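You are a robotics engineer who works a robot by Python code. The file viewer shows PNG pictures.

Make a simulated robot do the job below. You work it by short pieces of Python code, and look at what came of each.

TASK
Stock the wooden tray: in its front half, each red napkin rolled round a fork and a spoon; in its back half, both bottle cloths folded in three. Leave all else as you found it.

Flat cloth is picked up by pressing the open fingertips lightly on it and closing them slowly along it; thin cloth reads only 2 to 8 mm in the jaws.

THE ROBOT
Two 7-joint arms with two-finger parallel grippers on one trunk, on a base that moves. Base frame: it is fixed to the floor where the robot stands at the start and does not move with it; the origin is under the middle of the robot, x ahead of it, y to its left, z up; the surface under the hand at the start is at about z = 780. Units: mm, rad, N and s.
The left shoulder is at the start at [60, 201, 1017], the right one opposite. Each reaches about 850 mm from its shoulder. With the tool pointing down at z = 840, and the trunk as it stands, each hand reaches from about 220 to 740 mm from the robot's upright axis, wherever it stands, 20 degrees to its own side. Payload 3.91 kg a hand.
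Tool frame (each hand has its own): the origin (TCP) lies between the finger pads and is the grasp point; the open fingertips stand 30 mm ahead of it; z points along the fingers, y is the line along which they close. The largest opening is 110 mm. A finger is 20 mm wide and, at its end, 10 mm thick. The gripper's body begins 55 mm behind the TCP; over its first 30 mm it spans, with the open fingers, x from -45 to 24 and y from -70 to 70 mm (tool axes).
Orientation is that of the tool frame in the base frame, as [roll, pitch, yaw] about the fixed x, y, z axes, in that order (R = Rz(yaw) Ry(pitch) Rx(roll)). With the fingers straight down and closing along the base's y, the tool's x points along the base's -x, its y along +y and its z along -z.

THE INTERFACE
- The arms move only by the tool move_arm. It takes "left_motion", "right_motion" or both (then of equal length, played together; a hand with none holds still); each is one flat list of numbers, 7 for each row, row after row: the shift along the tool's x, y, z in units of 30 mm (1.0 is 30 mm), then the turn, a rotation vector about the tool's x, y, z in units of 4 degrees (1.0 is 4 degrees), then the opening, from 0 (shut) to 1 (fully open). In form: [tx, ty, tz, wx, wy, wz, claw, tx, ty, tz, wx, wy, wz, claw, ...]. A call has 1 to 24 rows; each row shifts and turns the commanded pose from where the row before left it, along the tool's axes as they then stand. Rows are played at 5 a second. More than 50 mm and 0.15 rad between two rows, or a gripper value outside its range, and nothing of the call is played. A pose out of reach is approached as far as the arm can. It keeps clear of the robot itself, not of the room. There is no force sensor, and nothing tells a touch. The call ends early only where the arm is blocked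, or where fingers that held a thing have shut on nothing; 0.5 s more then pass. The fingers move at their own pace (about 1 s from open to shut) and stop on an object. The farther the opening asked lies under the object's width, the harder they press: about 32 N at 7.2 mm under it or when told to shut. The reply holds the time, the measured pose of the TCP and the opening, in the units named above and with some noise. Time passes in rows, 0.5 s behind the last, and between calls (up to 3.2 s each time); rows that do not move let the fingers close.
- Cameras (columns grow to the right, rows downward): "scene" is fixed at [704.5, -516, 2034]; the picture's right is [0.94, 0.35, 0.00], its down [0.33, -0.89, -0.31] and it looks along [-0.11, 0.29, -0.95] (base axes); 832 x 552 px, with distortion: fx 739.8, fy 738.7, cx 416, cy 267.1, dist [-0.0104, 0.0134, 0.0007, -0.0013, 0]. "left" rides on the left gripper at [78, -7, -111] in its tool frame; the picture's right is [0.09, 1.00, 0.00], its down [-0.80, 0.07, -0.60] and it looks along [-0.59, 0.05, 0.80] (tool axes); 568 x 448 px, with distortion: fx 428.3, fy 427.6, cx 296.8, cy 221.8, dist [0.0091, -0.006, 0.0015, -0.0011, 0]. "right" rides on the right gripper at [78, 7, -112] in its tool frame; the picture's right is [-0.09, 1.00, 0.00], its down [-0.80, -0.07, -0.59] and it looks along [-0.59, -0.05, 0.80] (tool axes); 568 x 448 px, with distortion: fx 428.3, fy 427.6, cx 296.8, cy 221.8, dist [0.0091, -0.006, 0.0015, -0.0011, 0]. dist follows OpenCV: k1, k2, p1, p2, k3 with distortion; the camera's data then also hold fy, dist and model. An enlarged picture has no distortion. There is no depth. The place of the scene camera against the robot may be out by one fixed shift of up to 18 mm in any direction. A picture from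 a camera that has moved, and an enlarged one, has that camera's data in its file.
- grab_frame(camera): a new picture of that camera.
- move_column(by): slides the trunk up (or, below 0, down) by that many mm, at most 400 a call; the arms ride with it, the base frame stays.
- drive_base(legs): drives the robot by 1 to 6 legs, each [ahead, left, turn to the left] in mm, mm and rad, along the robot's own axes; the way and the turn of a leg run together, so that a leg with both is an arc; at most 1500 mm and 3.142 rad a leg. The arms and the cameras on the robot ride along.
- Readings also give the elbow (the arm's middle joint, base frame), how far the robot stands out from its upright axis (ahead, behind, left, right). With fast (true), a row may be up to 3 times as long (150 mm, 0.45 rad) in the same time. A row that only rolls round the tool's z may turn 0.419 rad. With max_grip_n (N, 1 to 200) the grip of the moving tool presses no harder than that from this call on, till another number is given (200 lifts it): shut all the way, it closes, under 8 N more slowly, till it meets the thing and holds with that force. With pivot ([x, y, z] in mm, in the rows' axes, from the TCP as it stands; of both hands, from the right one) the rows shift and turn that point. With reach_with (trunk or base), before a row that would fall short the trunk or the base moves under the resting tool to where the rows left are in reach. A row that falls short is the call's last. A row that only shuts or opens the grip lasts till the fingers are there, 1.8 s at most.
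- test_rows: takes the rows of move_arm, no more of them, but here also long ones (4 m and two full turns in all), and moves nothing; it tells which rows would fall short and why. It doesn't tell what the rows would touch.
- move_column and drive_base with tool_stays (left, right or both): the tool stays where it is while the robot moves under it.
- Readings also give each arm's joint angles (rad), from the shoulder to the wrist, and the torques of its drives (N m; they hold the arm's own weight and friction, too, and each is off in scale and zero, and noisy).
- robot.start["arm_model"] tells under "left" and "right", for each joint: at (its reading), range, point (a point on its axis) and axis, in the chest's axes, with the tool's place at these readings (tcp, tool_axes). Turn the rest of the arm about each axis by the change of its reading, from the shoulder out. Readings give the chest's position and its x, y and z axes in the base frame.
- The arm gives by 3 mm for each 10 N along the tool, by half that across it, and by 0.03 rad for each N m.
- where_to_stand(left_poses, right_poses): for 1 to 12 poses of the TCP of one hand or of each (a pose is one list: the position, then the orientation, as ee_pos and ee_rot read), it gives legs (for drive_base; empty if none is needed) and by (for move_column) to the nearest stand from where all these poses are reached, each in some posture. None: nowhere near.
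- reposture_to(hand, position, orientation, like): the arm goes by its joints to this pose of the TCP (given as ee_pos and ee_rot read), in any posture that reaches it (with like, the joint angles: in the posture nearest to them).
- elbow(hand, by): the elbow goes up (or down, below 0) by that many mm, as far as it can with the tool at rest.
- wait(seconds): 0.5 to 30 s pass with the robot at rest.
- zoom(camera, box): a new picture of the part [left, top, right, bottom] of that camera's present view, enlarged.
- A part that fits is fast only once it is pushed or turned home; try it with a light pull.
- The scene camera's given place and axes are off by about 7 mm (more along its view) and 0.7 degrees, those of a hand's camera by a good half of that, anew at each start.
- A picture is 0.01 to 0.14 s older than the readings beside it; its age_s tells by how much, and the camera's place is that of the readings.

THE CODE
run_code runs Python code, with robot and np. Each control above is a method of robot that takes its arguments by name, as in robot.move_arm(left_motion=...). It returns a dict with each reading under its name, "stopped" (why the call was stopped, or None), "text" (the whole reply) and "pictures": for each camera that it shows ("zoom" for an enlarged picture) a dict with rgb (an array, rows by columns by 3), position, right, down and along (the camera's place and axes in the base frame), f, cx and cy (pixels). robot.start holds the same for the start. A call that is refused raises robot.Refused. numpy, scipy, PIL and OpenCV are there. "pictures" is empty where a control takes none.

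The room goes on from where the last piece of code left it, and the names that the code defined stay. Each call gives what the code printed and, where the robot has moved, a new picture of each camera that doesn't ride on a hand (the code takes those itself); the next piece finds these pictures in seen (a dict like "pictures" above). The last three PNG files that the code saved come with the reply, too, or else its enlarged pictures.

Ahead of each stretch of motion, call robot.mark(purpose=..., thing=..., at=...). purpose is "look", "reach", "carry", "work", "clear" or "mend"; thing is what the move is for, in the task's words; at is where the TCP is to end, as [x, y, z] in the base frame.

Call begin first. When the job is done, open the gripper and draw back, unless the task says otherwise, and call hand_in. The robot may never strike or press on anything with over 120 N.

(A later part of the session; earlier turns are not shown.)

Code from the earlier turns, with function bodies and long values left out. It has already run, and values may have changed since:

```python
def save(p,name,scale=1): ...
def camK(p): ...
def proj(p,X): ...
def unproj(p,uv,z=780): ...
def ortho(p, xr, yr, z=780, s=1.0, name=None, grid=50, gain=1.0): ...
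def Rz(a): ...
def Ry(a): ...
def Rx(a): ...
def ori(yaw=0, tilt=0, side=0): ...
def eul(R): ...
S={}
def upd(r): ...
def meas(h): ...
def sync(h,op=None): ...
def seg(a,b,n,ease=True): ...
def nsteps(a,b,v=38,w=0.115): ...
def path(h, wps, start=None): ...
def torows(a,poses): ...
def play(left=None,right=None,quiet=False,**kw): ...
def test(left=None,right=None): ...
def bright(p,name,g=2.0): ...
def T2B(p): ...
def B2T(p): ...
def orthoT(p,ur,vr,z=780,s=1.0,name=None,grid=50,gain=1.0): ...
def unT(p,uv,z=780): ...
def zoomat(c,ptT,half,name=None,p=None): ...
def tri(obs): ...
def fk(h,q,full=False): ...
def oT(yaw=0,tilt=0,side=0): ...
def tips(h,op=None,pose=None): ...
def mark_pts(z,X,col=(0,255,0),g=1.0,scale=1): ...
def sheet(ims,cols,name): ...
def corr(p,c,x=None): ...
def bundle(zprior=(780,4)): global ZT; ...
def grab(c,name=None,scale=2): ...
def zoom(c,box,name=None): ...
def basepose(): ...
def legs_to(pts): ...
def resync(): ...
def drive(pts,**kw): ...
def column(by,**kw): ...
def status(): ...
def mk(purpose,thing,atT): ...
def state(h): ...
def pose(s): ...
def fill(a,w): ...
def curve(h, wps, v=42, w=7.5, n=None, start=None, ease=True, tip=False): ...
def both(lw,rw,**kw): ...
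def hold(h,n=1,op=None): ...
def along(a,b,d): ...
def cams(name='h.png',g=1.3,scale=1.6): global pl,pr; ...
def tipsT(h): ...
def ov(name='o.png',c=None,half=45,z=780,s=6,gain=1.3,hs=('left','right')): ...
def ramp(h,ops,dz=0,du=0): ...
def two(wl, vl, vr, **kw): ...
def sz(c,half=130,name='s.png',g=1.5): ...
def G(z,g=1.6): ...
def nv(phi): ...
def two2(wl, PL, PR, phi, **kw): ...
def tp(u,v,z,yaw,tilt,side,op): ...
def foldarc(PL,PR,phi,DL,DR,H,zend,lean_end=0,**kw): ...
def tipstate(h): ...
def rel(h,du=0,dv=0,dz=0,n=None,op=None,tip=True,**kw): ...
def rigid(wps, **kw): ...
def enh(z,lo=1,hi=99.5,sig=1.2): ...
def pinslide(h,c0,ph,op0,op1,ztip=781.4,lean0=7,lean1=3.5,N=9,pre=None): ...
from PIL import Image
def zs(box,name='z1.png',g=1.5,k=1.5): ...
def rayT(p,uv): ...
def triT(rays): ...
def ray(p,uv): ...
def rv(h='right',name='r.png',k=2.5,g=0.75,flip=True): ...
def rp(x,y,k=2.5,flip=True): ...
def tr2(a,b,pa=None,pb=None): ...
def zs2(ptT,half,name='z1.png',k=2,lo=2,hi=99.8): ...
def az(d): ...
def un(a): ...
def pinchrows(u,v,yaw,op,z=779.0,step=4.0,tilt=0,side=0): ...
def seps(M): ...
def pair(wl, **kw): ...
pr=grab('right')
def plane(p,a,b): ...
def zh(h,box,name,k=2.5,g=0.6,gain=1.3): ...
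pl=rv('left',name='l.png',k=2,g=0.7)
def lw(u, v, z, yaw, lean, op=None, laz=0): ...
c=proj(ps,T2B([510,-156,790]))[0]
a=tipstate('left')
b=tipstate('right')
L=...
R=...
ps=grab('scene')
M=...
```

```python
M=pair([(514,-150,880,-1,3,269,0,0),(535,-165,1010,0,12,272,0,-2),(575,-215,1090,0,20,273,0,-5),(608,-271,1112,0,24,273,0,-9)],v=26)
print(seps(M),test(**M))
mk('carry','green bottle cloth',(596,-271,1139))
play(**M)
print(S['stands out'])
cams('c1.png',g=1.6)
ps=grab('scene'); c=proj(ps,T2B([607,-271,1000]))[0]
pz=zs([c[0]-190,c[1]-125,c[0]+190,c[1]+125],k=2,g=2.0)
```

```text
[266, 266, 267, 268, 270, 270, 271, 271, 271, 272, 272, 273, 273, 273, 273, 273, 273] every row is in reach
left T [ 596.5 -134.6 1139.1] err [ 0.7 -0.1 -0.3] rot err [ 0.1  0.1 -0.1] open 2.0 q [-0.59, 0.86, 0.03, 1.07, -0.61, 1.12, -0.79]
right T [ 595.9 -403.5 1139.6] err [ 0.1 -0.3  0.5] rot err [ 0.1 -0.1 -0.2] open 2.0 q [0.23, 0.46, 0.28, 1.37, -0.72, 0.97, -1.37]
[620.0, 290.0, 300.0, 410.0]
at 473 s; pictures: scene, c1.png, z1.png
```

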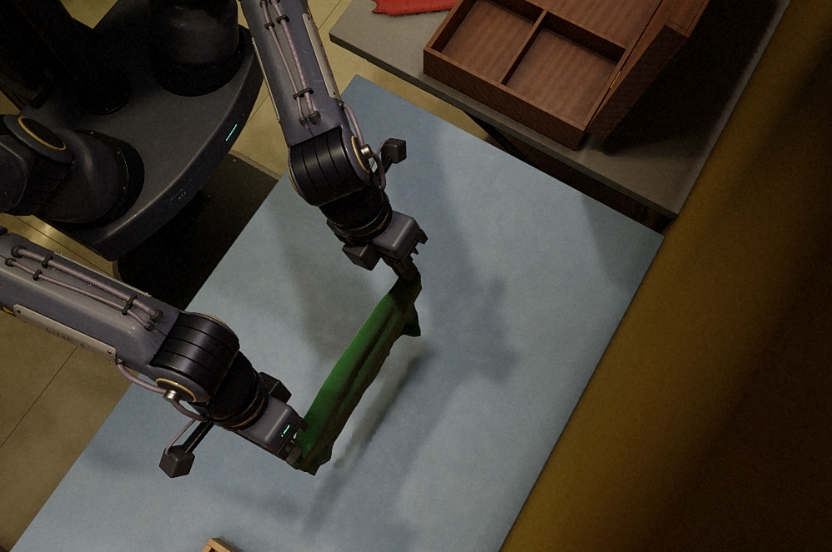

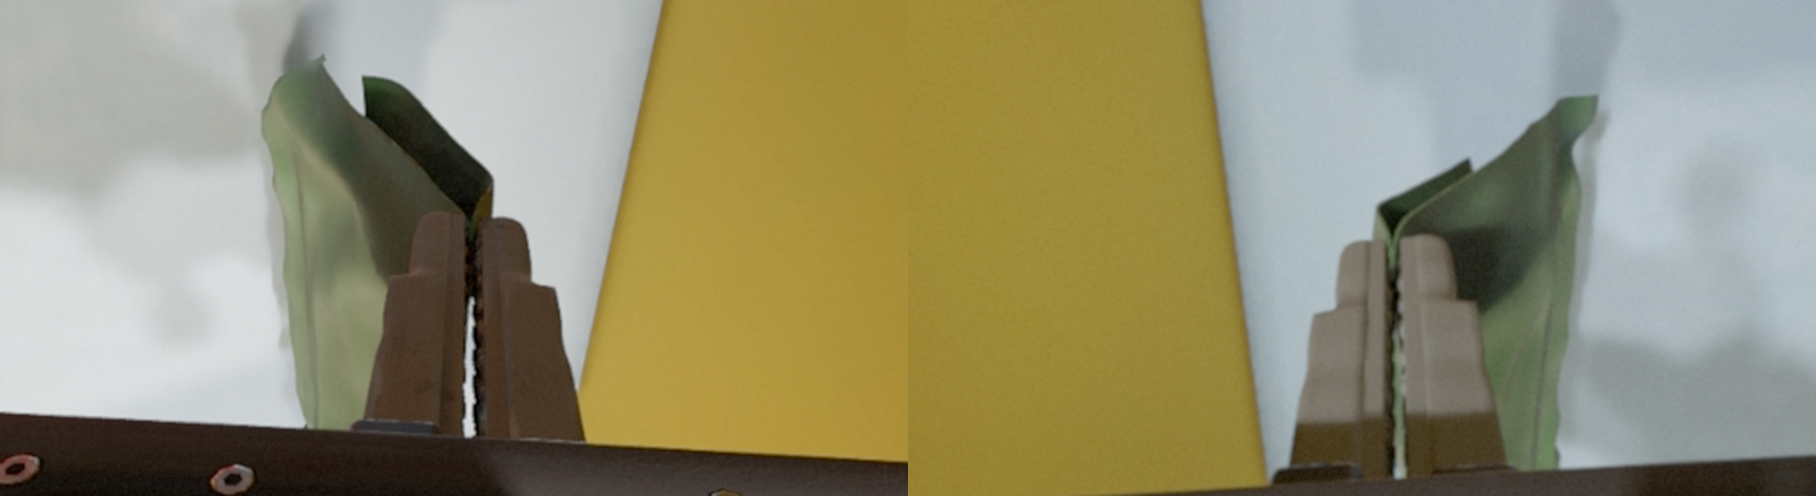

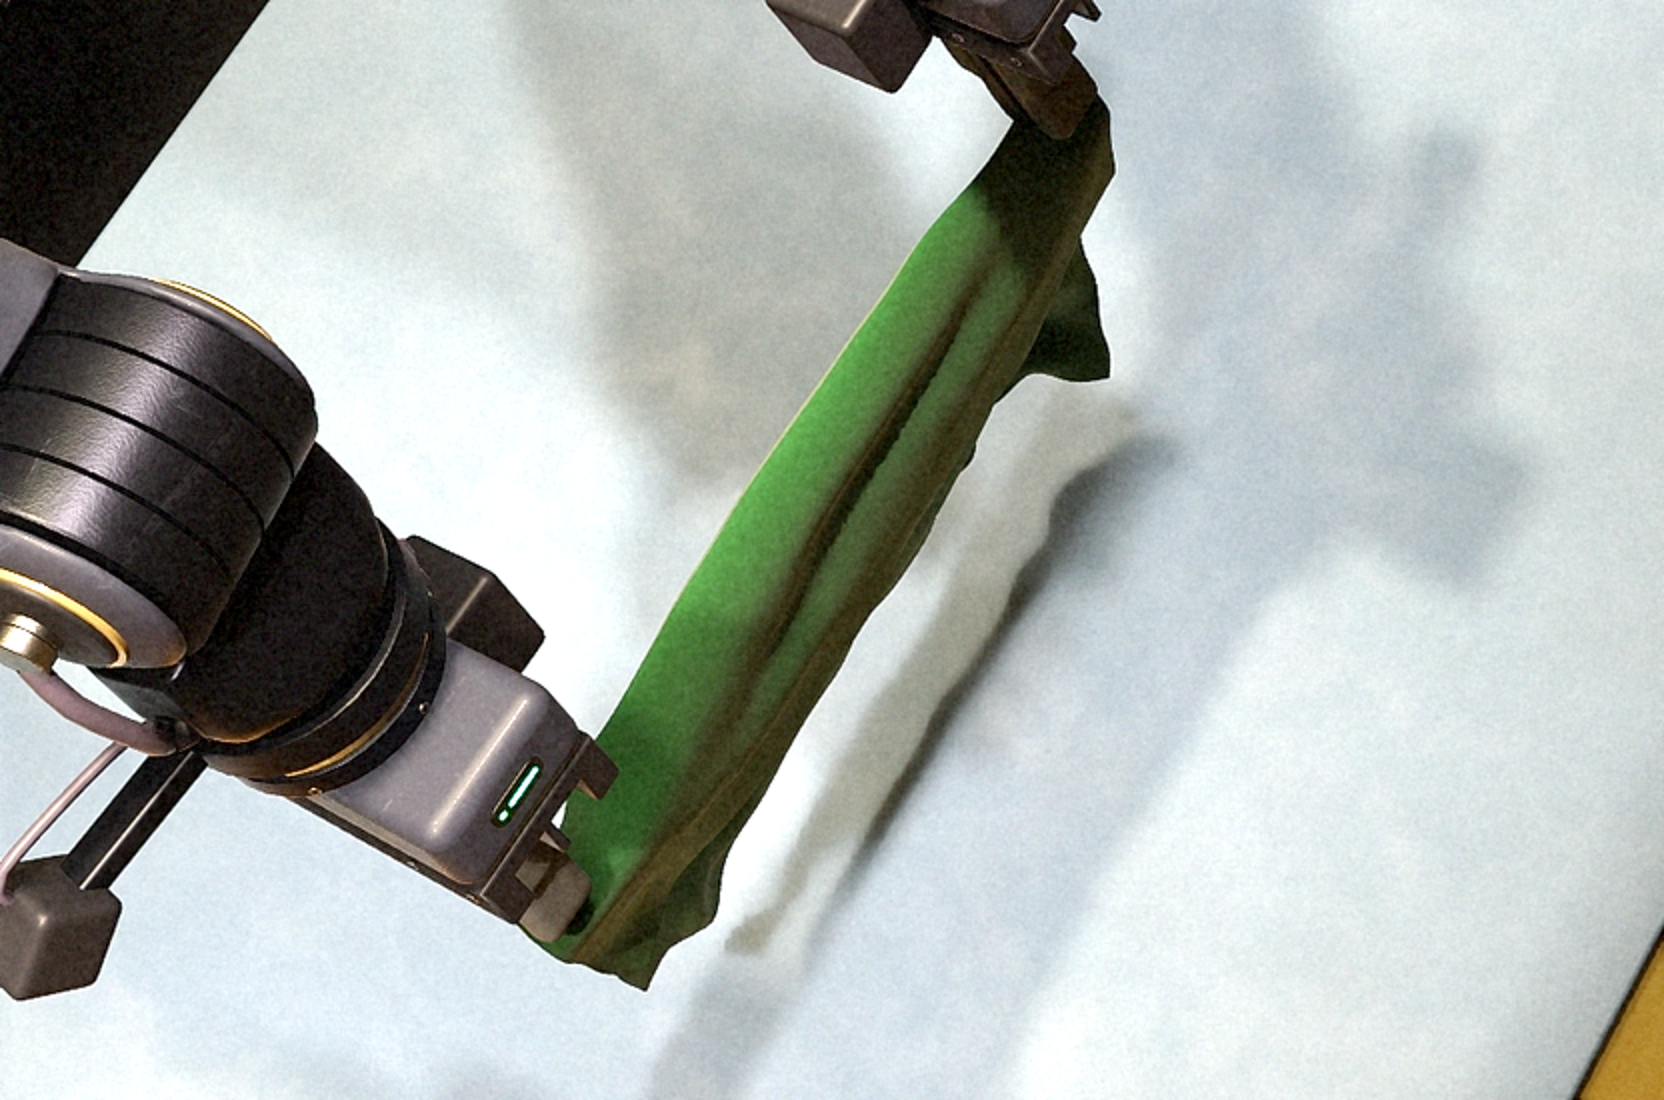

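```python
print('bl',triT([rayT(pz,np.array((1110,378))/2),rayT(pl,(323/1.6,55/1.6))]))
print('fl',triT([rayT(pz,np.array((1114,172))/2),rayT(pl,(362/1.6,76/1.6))]))
print('fr',triT([rayT(pz,np.array((647,991))/2),rayT(pr,((1469-908)/1.6,158/1.6))]))
for z in (860,875,890): print(z,unT(pr,[((1597-908)/1.6,96/1.6),((1560-908)/1.6,100/1.6)],z).round().tolist(),unT(pl,[(262/1.6,118/1.6),(280/1.6,80/1.6)],z).round().tolist())
a=zoom('right',[330,30,490,170],'za.png'); b=zoom('left',[130,10,310,160],'zb.png')
sheet([Image.fromarray(np.clip(255*(x['rgb']/255.*1.2)**0.6,0,255).astype(np.uint8)).resize((x['rgb'].shape[1]*3//2,x['rgb'].shape[0]*3//2)) for x in (b,a)],2,'z2.png')
```

```text
bl (array([ 637.65829301, -149.76045594,  867.24599912]), [1.948012934589624, 1.9480129345896455])
fl (array([ 617.22684262, -119.57740241, 1011.25571137]), [4.383441080377441, 4.383441080377225])
fr (array([ 628.78145738, -413.02494427, 1001.0117901 ]), [4.4119554889906665, 4.411955488990856])
860 [[605.0, -413.0, 860.0], [624.0, -410.0, 860.0]] [[604.0, -184.0, 860.0], [615.0, -165.0, 860.0]]
875 [[603.0, -415.0, 875.0], [621.0, -412.0, 875.0]] [[601.0, -179.0, 875.0], [612.0, -160.0, 875.0]]
890 [[600.0, -417.0, 890.0], [618.0, -415.0, 890.0]] [[599.0, -174.0, 890.0], [609.0, -156.0, 890.0]]
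at 473 s; pictures: za.png, zb.png, z2.png
```

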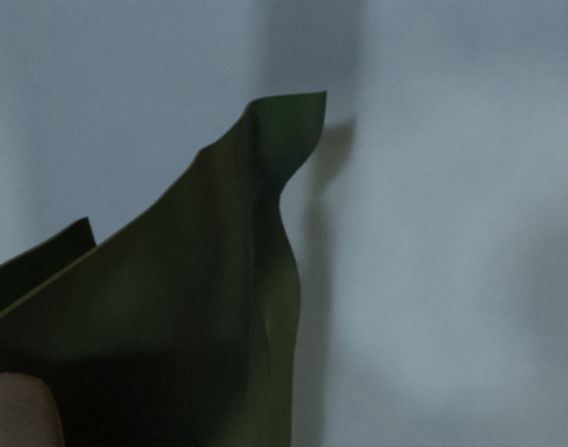

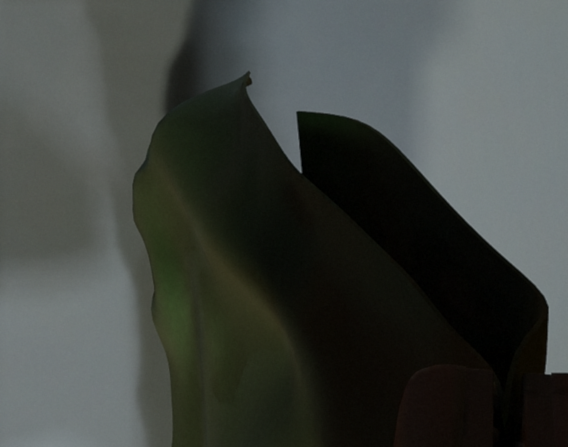

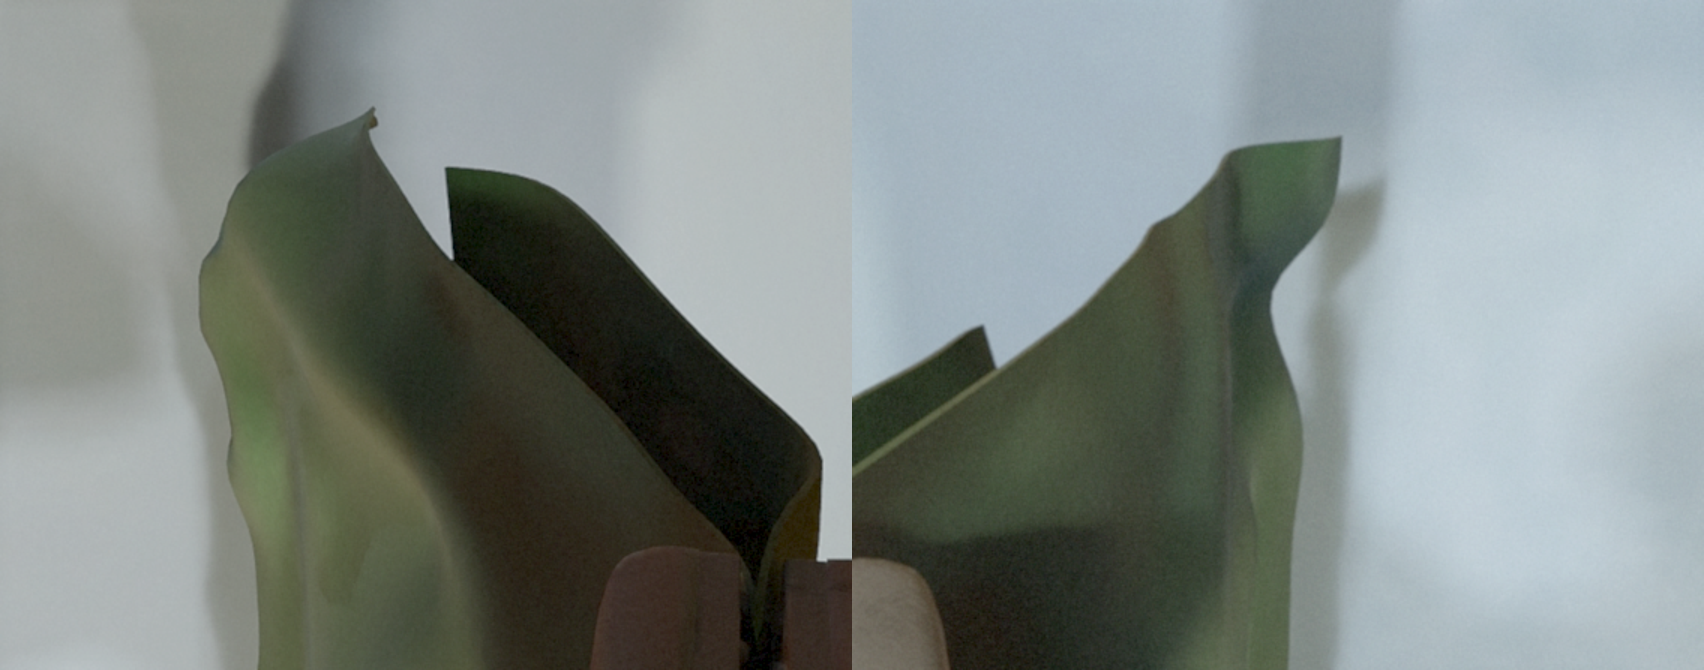

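```python
mk('carry','green bottle cloth',(721,-746,1139))
drive([(125,-556,0.2)])
status()
print(tipstate('left'),tipstate('right'))
cams('c1.png')
ims=[orthoT(p,(660,930),(-990,-560),z=794,s=2.2,grid=25,gain=1.4) for p in (pl,pr)]
sheet(ims,2,'o.png')
```

```text
base [ 129.  -540.5    0.3] None [620.0, 290.0, 300.0, 410.0]
left T [ 723.1 -596.6 1139.4] err [0. 0. 0.] rot err [0. 0. 0.] open 2.0 q [-0.59, 0.85, 0.03, 1.08, -0.61, 1.12, -0.79]
right T [ 724.  -865.8 1139. ] err [0. 0. 0.] rot err [0. 0. 0.] open 2.0 q [0.22, 0.46, 0.28, 1.37, -0.73, 0.97, -1.36]
[ 735.26993667 -596.55700869 1111.97801742  -89.9286129    -0.11459156   23.92629661    0.        ] [ 736.28876455 -870.00190932 1111.94289561   90.10534365   -8.88084582  -24.09818394    0.        ]
at 476 s; pictures: scene, c1.png, o.png
```

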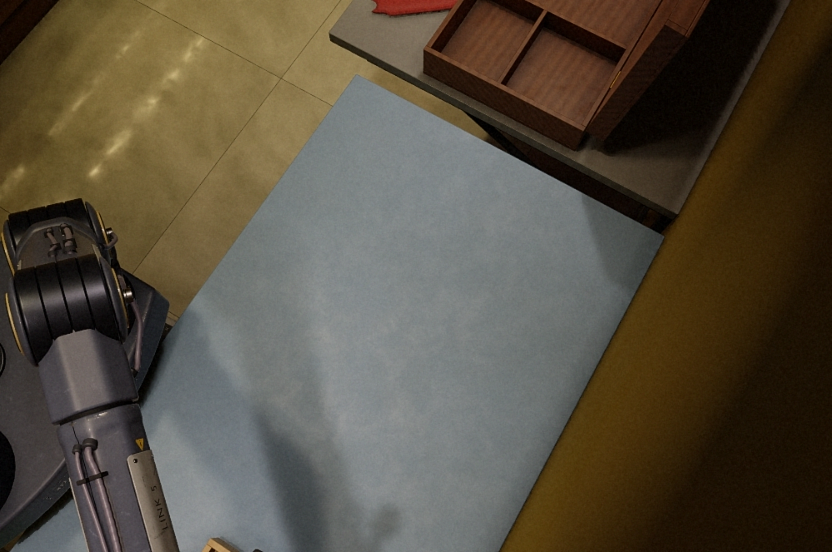

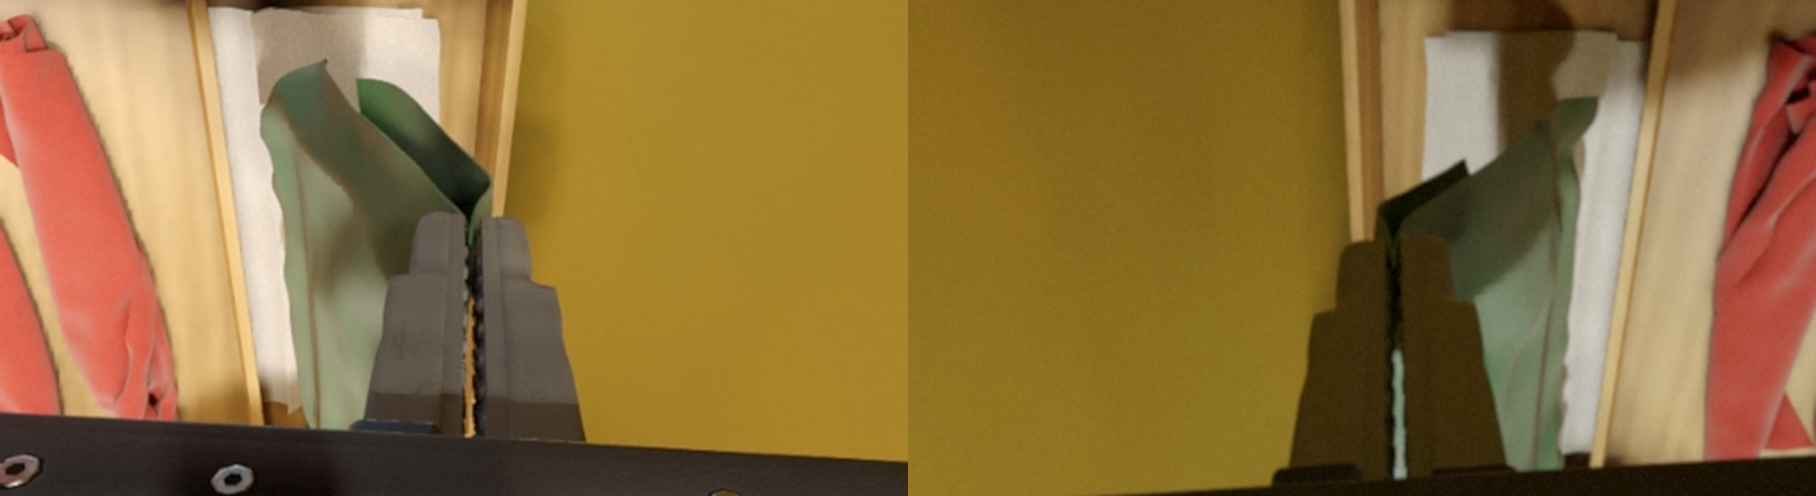

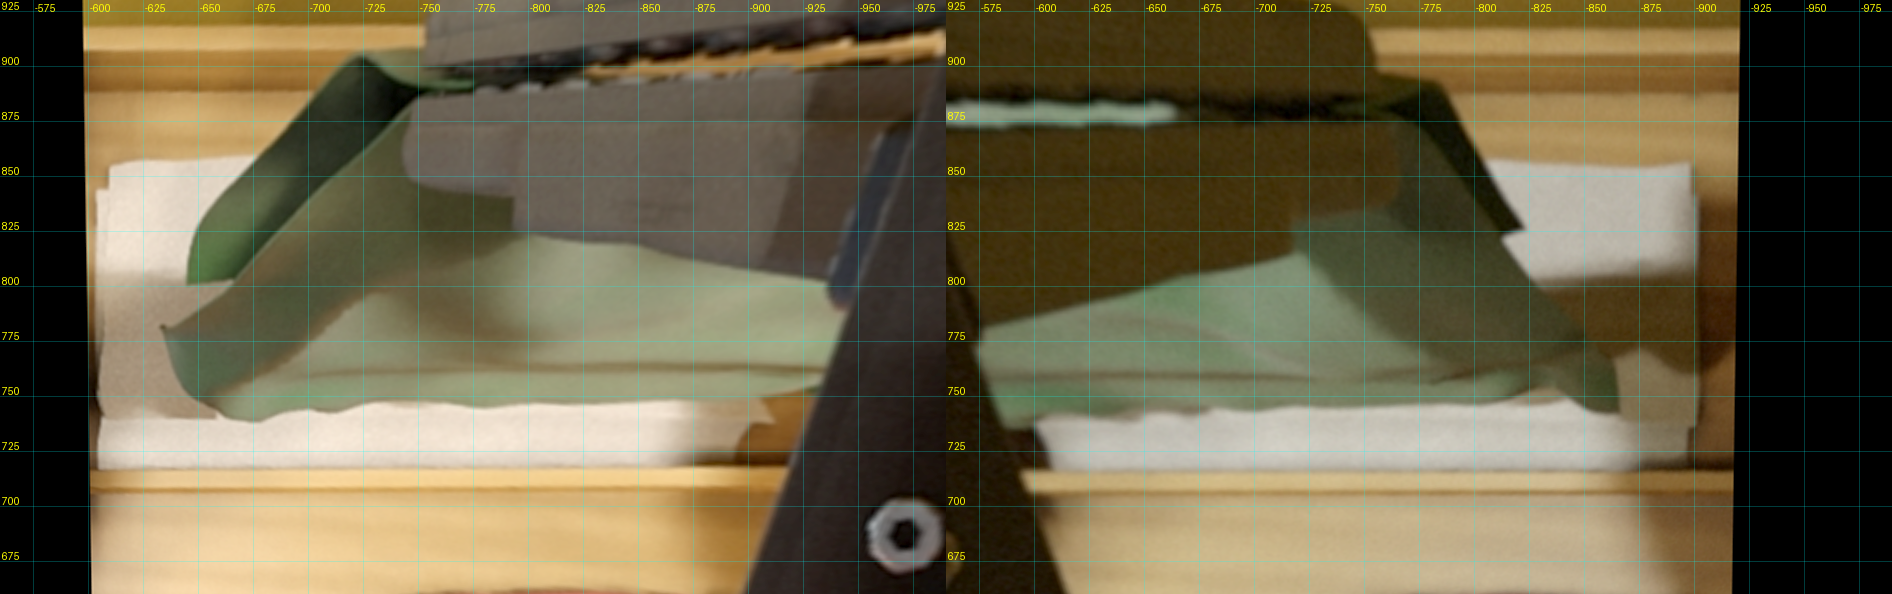

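```python
VC=-753
M=pair([(730,-738,1075,0,24,273,0,-10),(726,-742,1047,0,24,273,0,-10),(736,-746,1039,0,24,273,0,-10),(769,VC,1033,0,26,273,0,-10),(818,VC,985,0,30,273,0,-10),(865,VC,935,0,34,273,0,-10)],v=14)
print(len(M['left']),test(**M))
mk('work','green bottle cloth',(848,VC,960))
play(**M)
print(S['stands out'])
cams('c1.png')
ims=[orthoT(p,(690,930),(-960,-560),z=796,s=2.3,grid=25,gain=1.4) for p in (pl,pr)]
sheet(ims,2,'o.png')
```

```text
20 every row is in reach
left T [ 847.7 -616.7  959.8] err [-0.5 -0.2 -0.1] rot err [-0.1 -0.   0.2] open 2.0 q [-0.48, 1.36, -0.06, 0.72, -0.72, 0.77, -0.75]
right T [ 848.3 -884.7  959.8] err [0.  0.5 0.3] rot err [ 0.1 -0.1 -0.1] open 2.0 q [0.26, 0.95, 0.14, 1.11, -0.91, 0.52, -1.27]
[750.0, 290.0, 290.0, 430.0]
at 482 s; pictures: scene, c1.png, o.png
```

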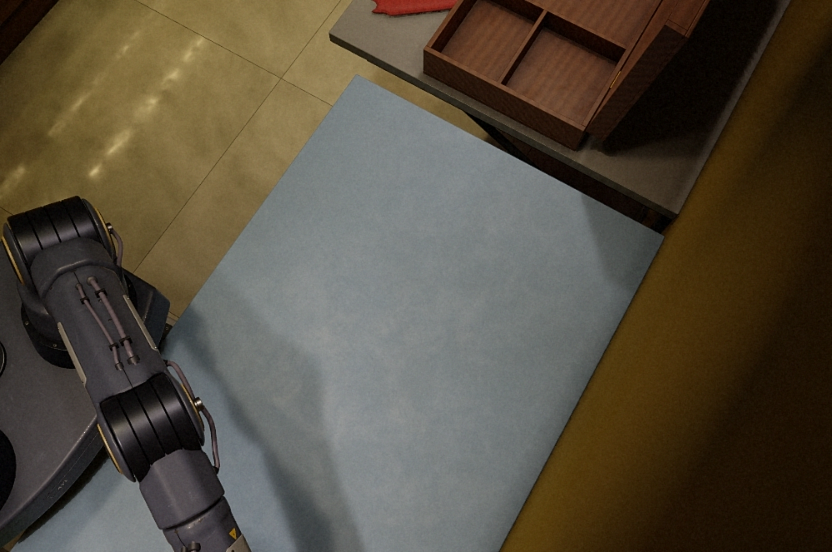

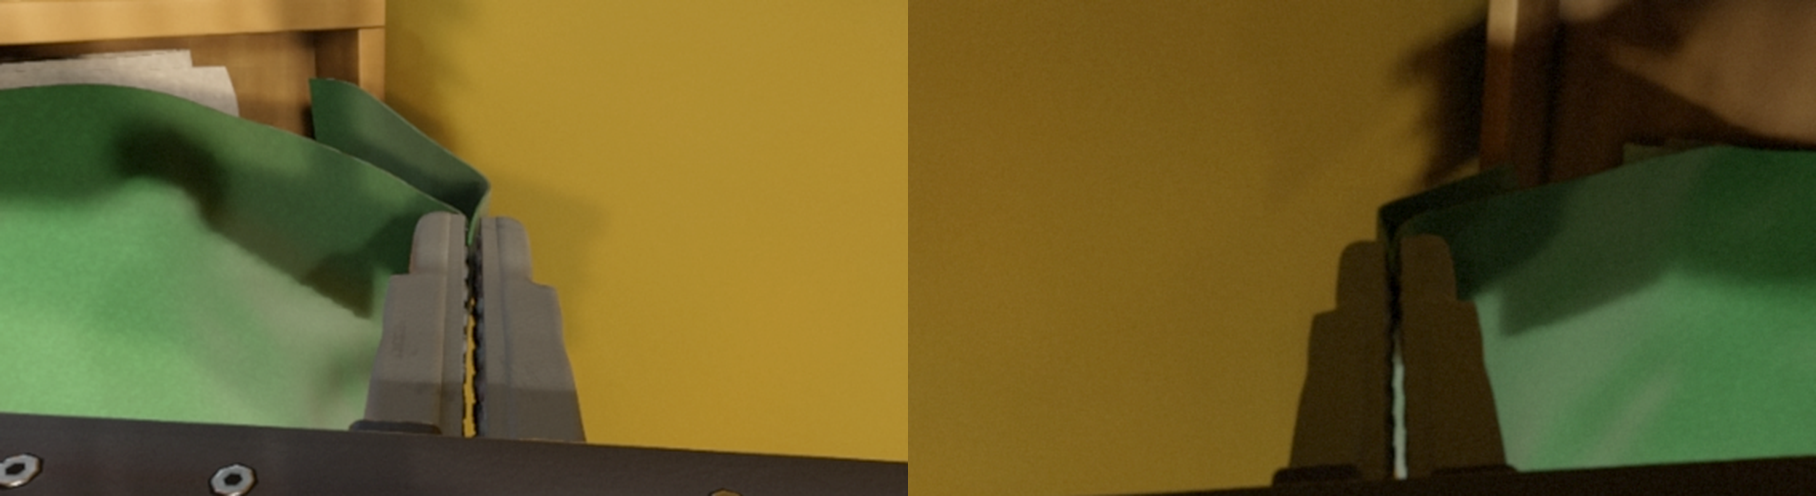

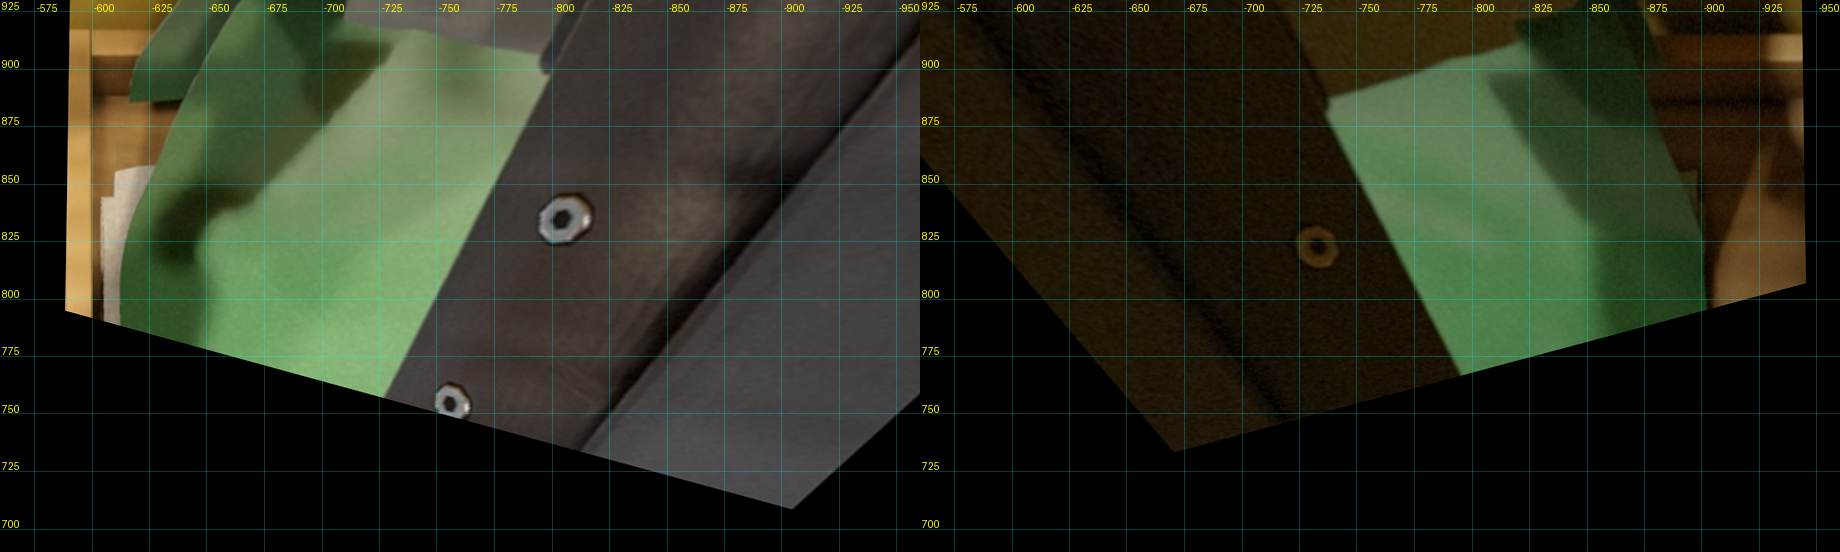

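```python
M=pair([(852,VC,925,0,33,273,0,-10),(832,VC,913,0,31,273,0,-10),(806,VC,892,0,28,273,0,-10),(789,VC,872,0,25,273,0,-10)],v=13)
mk('work','green bottle cloth',(776,VC,899))
play(**M)
cams('c1.png')
ims=[orthoT(p,(690,930),(-960,-560),z=797,s=2.3,grid=25,gain=1.6) for p in (pl,pr)]
sheet(ims,2,'o.png')
```

```text
left T [ 775.3 -617.   899.7] err [-1.  -0.5  0.5] rot err [-0.3  0.1  0.2] open 2.0 q [-0.5, 1.31, -0.06, 1.0, -0.7, 0.7, -0.65]
right T [ 776.7 -886.   898.4] err [ 0.4 -1.2 -0.4] rot err [-0.1 -0.  -0. ] open 2.0 q [0.25, 0.92, 0.04, 1.33, -0.94, 0.48, -1.16]
at 485 s; pictures: scene, c1.png, o.png
```

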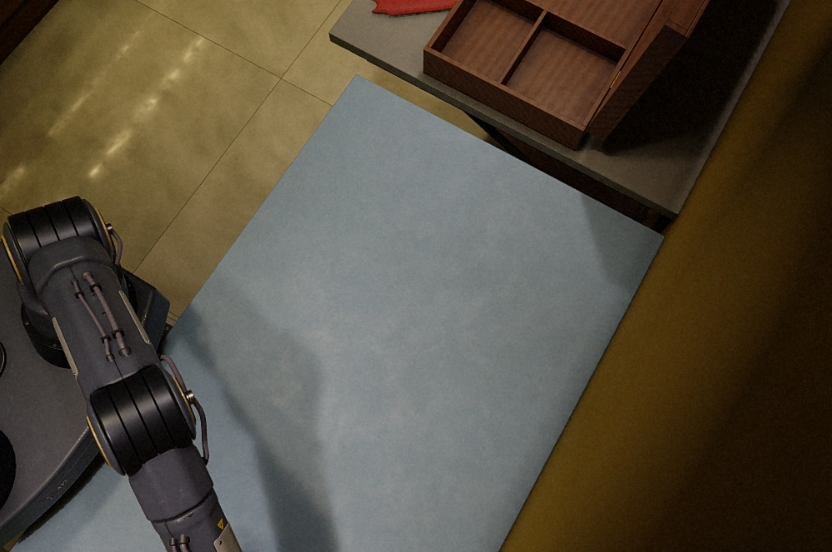

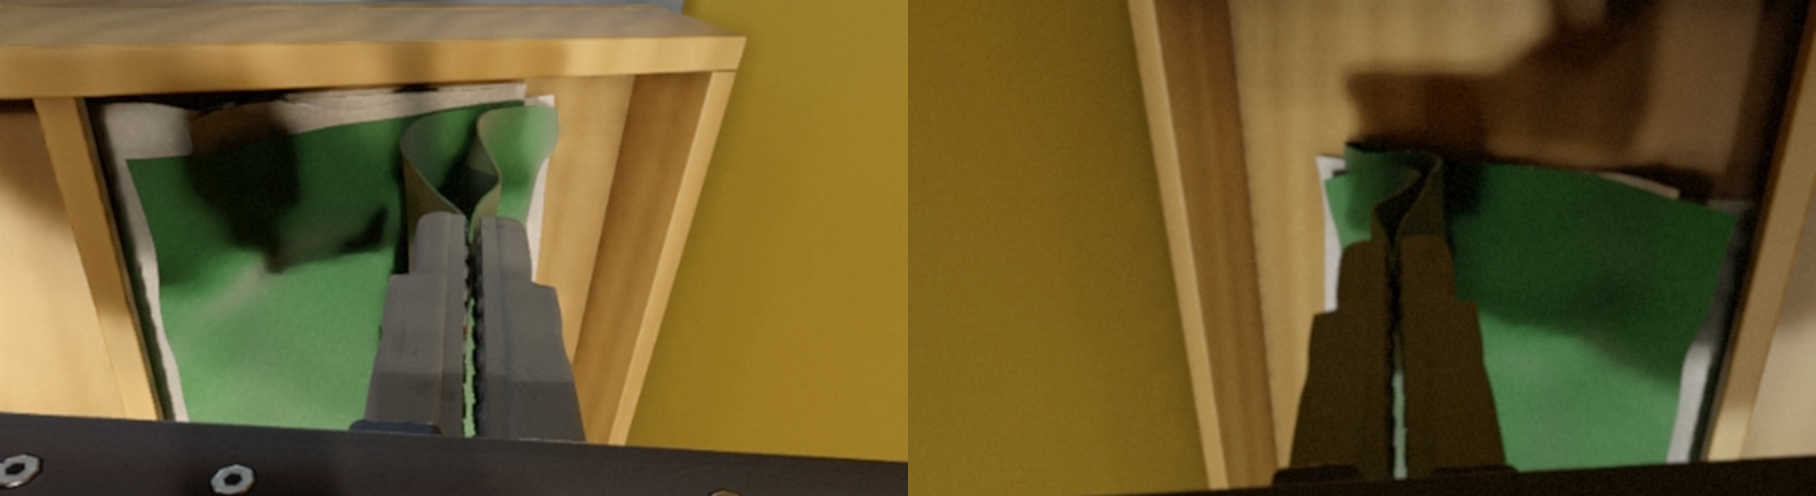

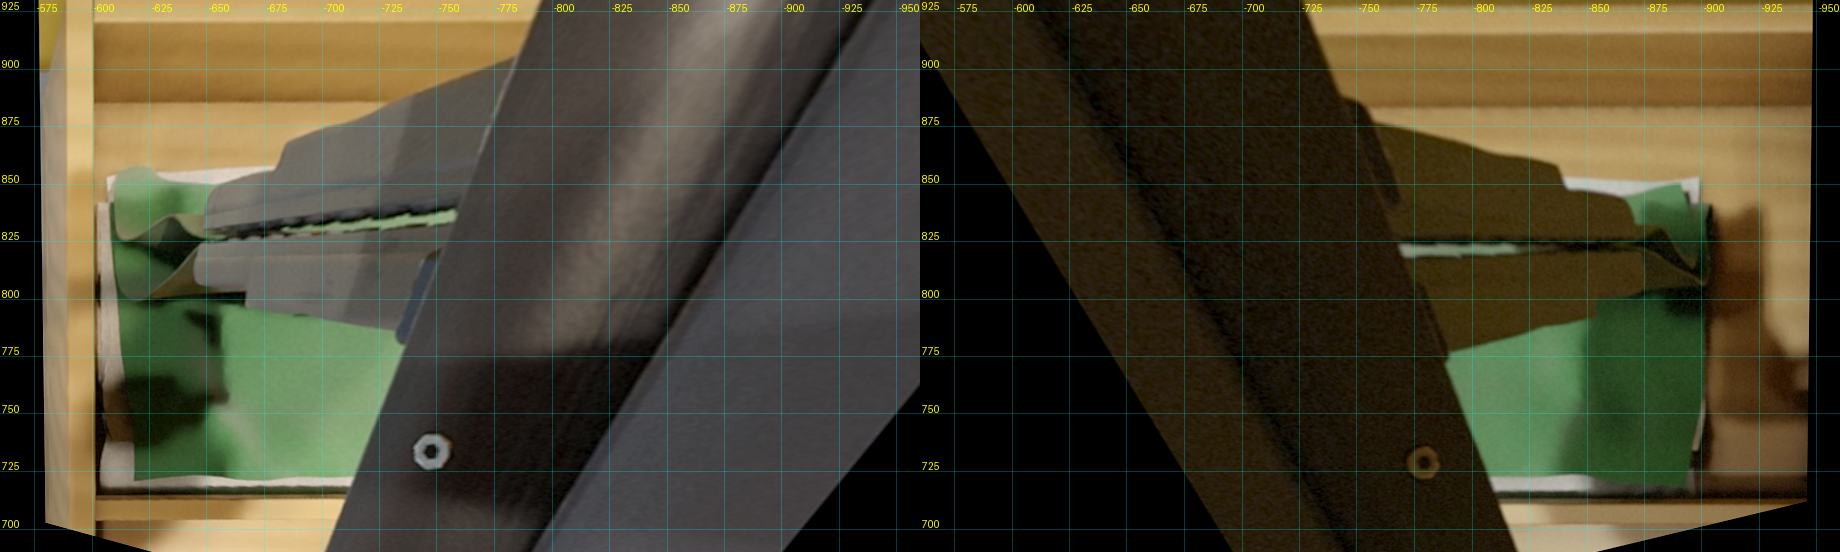

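```python
M=pair([(767,VC,847,0,23,273,0,-10),(748,VC,828,0,21,273,0,-10),(736,VC,818,0,20,273,0,-10)],v=13)
mk('work','green bottle cloth',(726,VC,846))
play(**M)
cams('c1.png')
ims=[orthoT(p,(690,930),(-960,-560),z=799,s=2.3,grid=25,gain=1.6) for p in (pl,pr)]
sheet(ims,2,'o.png')
```

```text
left T [ 724.7 -617.1  846.8] err [-1.  -0.6  0.6] rot err [-0.1  0.1  0.1] open 2.0 q [-0.51, 1.33, -0.08, 1.15, -0.7, 0.62, -0.57]
right T [ 726.3 -885.2  845.2] err [ 0.5 -0.6 -0.6] rot err [-0.1 -0.2 -0.1] open 2.0 q [0.23, 0.95, -0.07, 1.47, -1.0, 0.39, -1.03]
at 487 s; pictures: scene, c1.png, o.png
```

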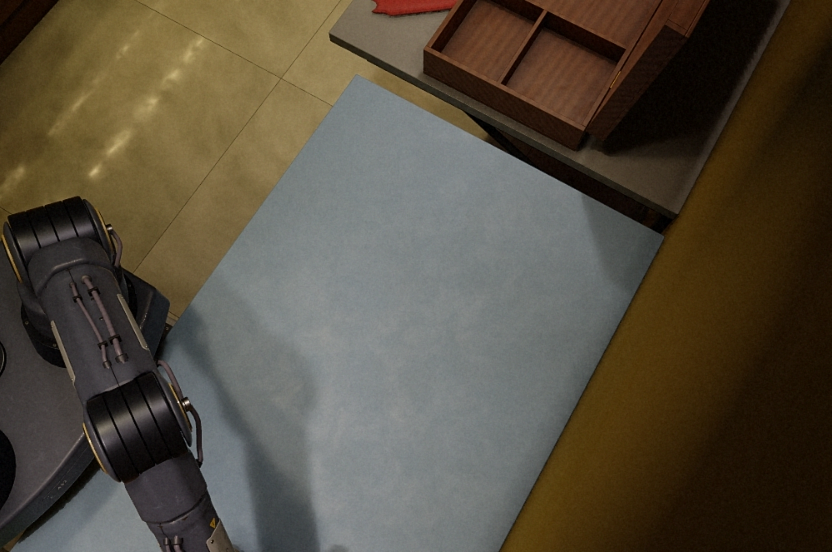

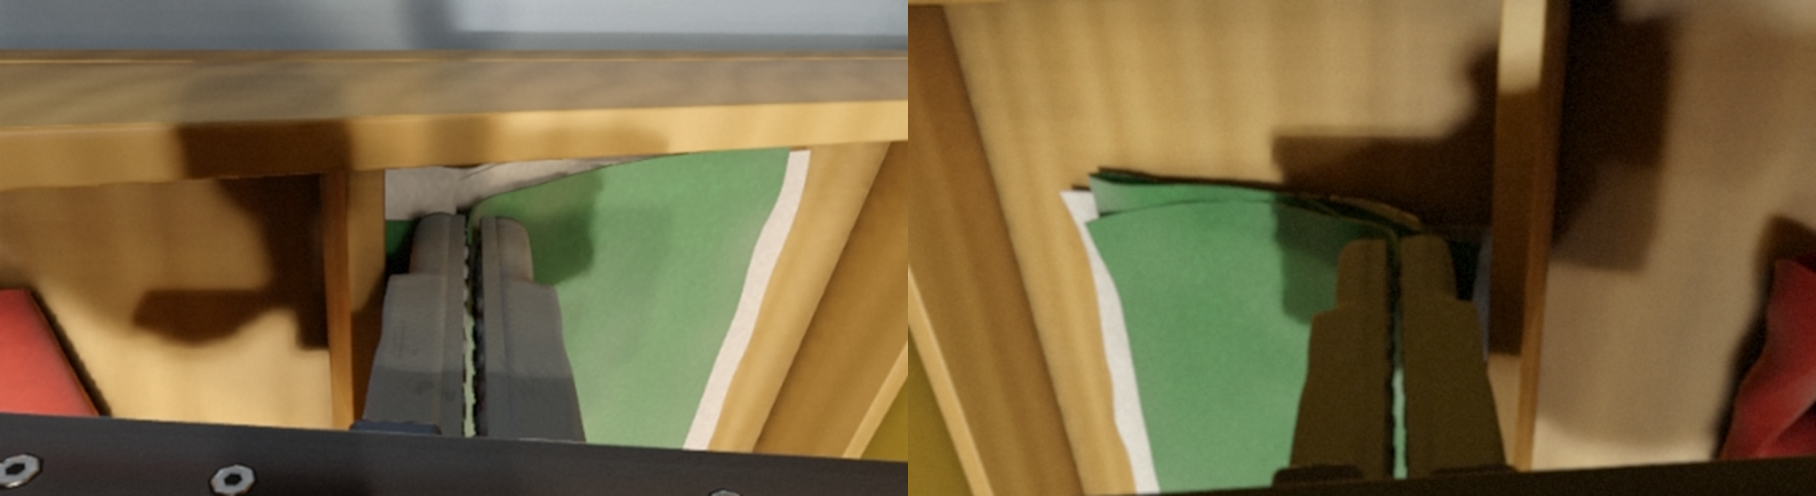

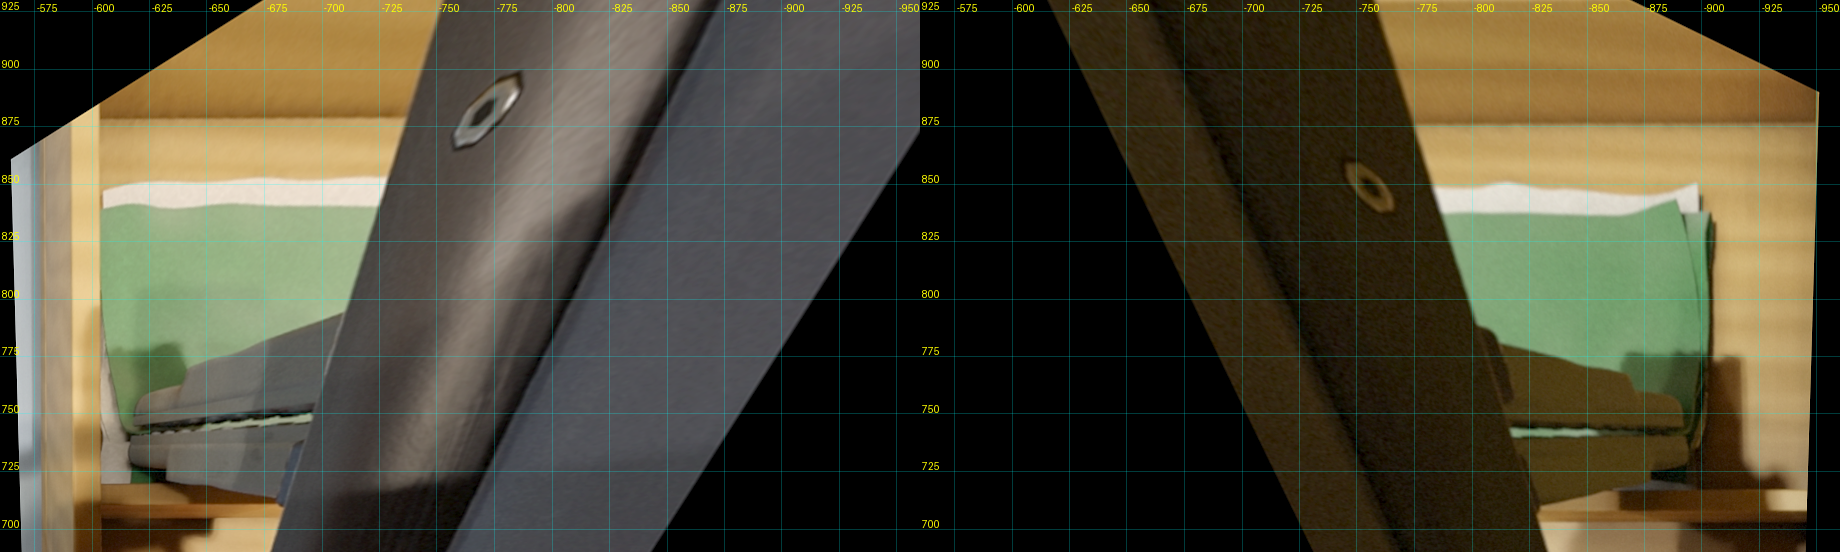

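```python
mk('clear','green bottle cloth',(729,VC+6,994))
M=pair([(737,VC,820,0,20,273,8,-10)],n=1)
M2=pair([(738,VC,822,0,20,273,14,-10)],n=1)
for h in M: M[h]+=M2[h]*3
play(**M,quiet=True)
M=pair([(738,VC,838,0,20,273,18,-10),(738,VC+2,880,0,17,273,34,-10),(733,VC+6,965,0,12,273,60,-10)],v=22)
play(**M)
cams('c1.png')
ims=[orthoT(p,(690,910),(-960,-560),z=799,s=2.3,grid=25,gain=1.5) for p in (pl,pr)]
sheet(ims,2,'o.png')
```

```text
left T [ 726.  -611.1  994.9] err [-0.7 -0.6  0.6] rot err [-0.2 -0.   0.2] open 60.5 q [-0.48, 1.12, 0.08, 1.02, -0.55, 1.06, -0.8]
right T [ 726.8 -878.5  993.8] err [ 0.1 -0.1 -0.1] rot err [ 0.1 -0.1 -0.2] open 60.9 q [0.25, 0.72, 0.18, 1.35, -0.78, 0.92, -1.31]
at 490 s; pictures: scene, c1.png, o.png
```

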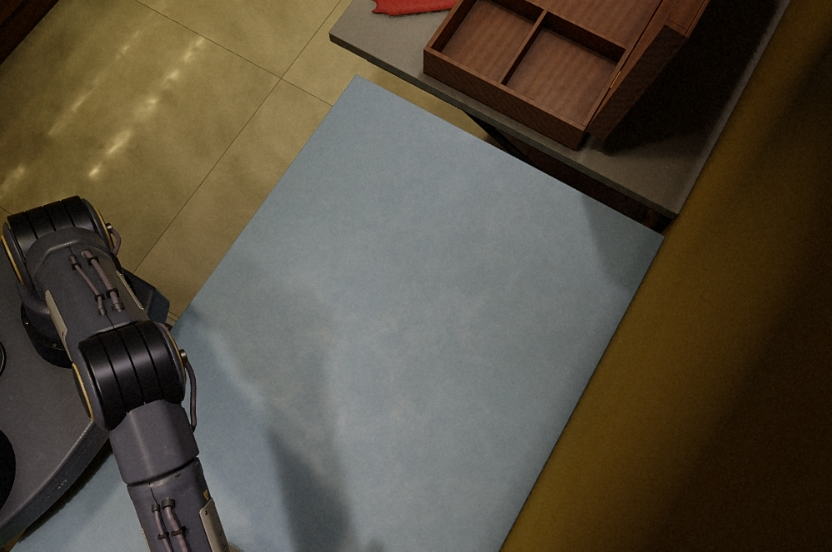

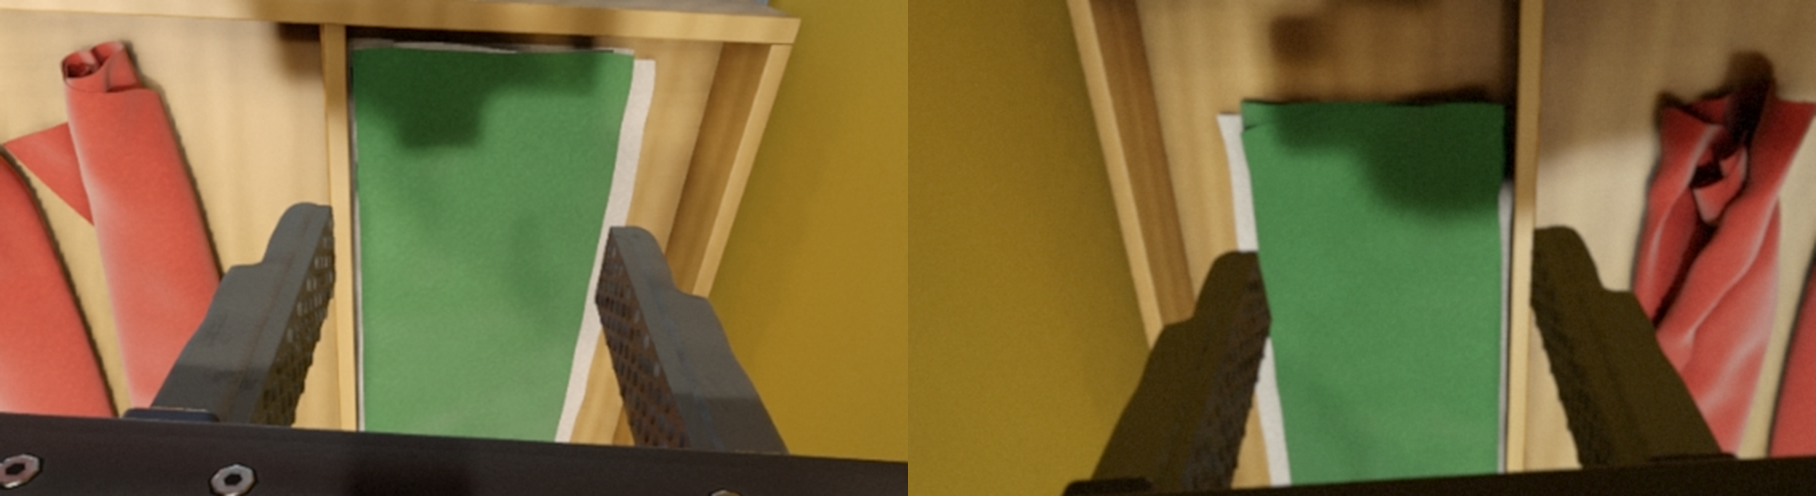

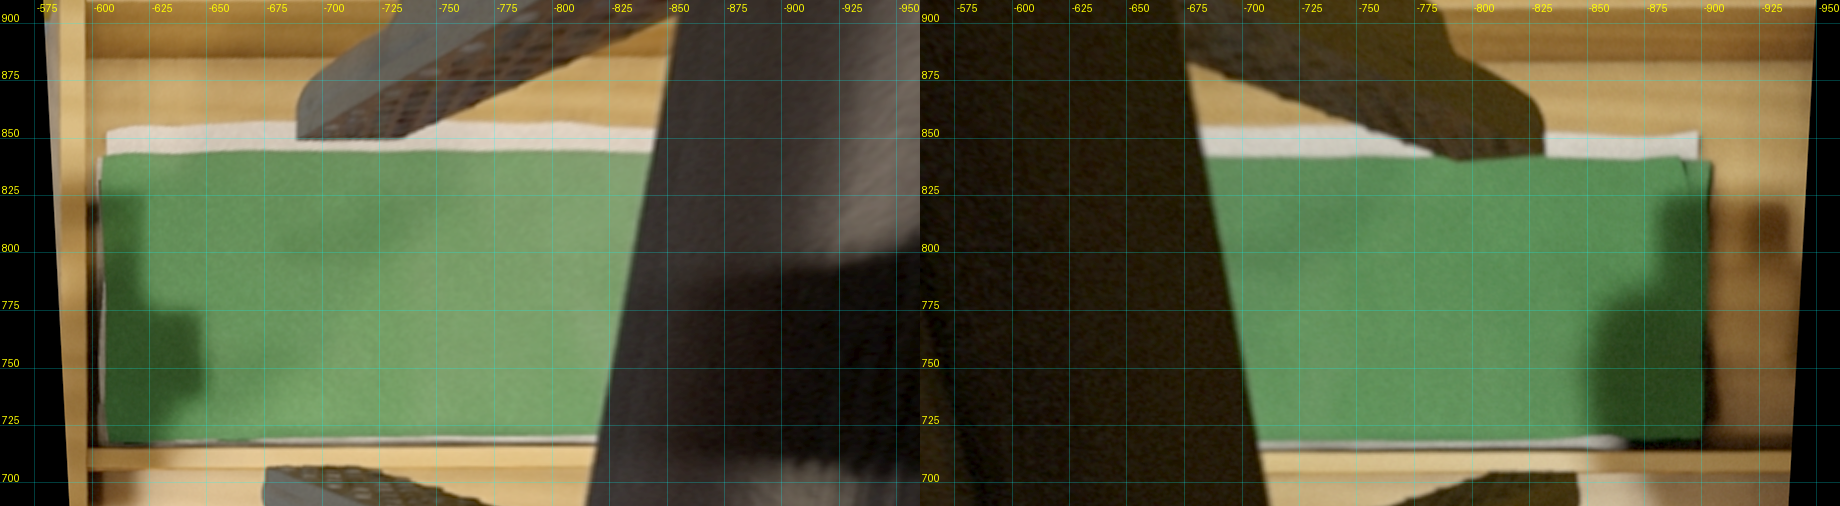

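```python
M=pair([(690,-735,1020,0,11,273,90,-9),(610,-715,1075,0,10,273,105,-8)],v=30)
print(test(**M))
mk('clear','wooden tray',(605,-715,1105))
play(**M)
print(S['stands out'])
cams('c1.png',scale=1.7)
ims=[orthoT(p,(490,930),(-1000,-560),z=797,s=2.1,grid=50,gain=1.4) for p in (pl,pr)]
sheet(ims,2,'o.png')
```

```text
every row is in reach
left T [ 603.8 -579.5 1104.9] err [-0.9 -1.   0.4] rot err [ 0.1 -0.2  0.1] open 105.1 q [-0.58, 0.68, 0.12, 1.45, -0.51, 1.14, -0.68]
right T [ 604.9 -848.  1103.6] err [ 0.1 -0.6 -0.7] rot err [-0.  -0.3  0.1] open 105.1 q [0.22, 0.28, 0.25, 1.7, -0.64, 1.06, -1.32]
[540.0, 290.0, 300.0, 400.0]
at 492 s; pictures: scene, c1.png, o.png
```

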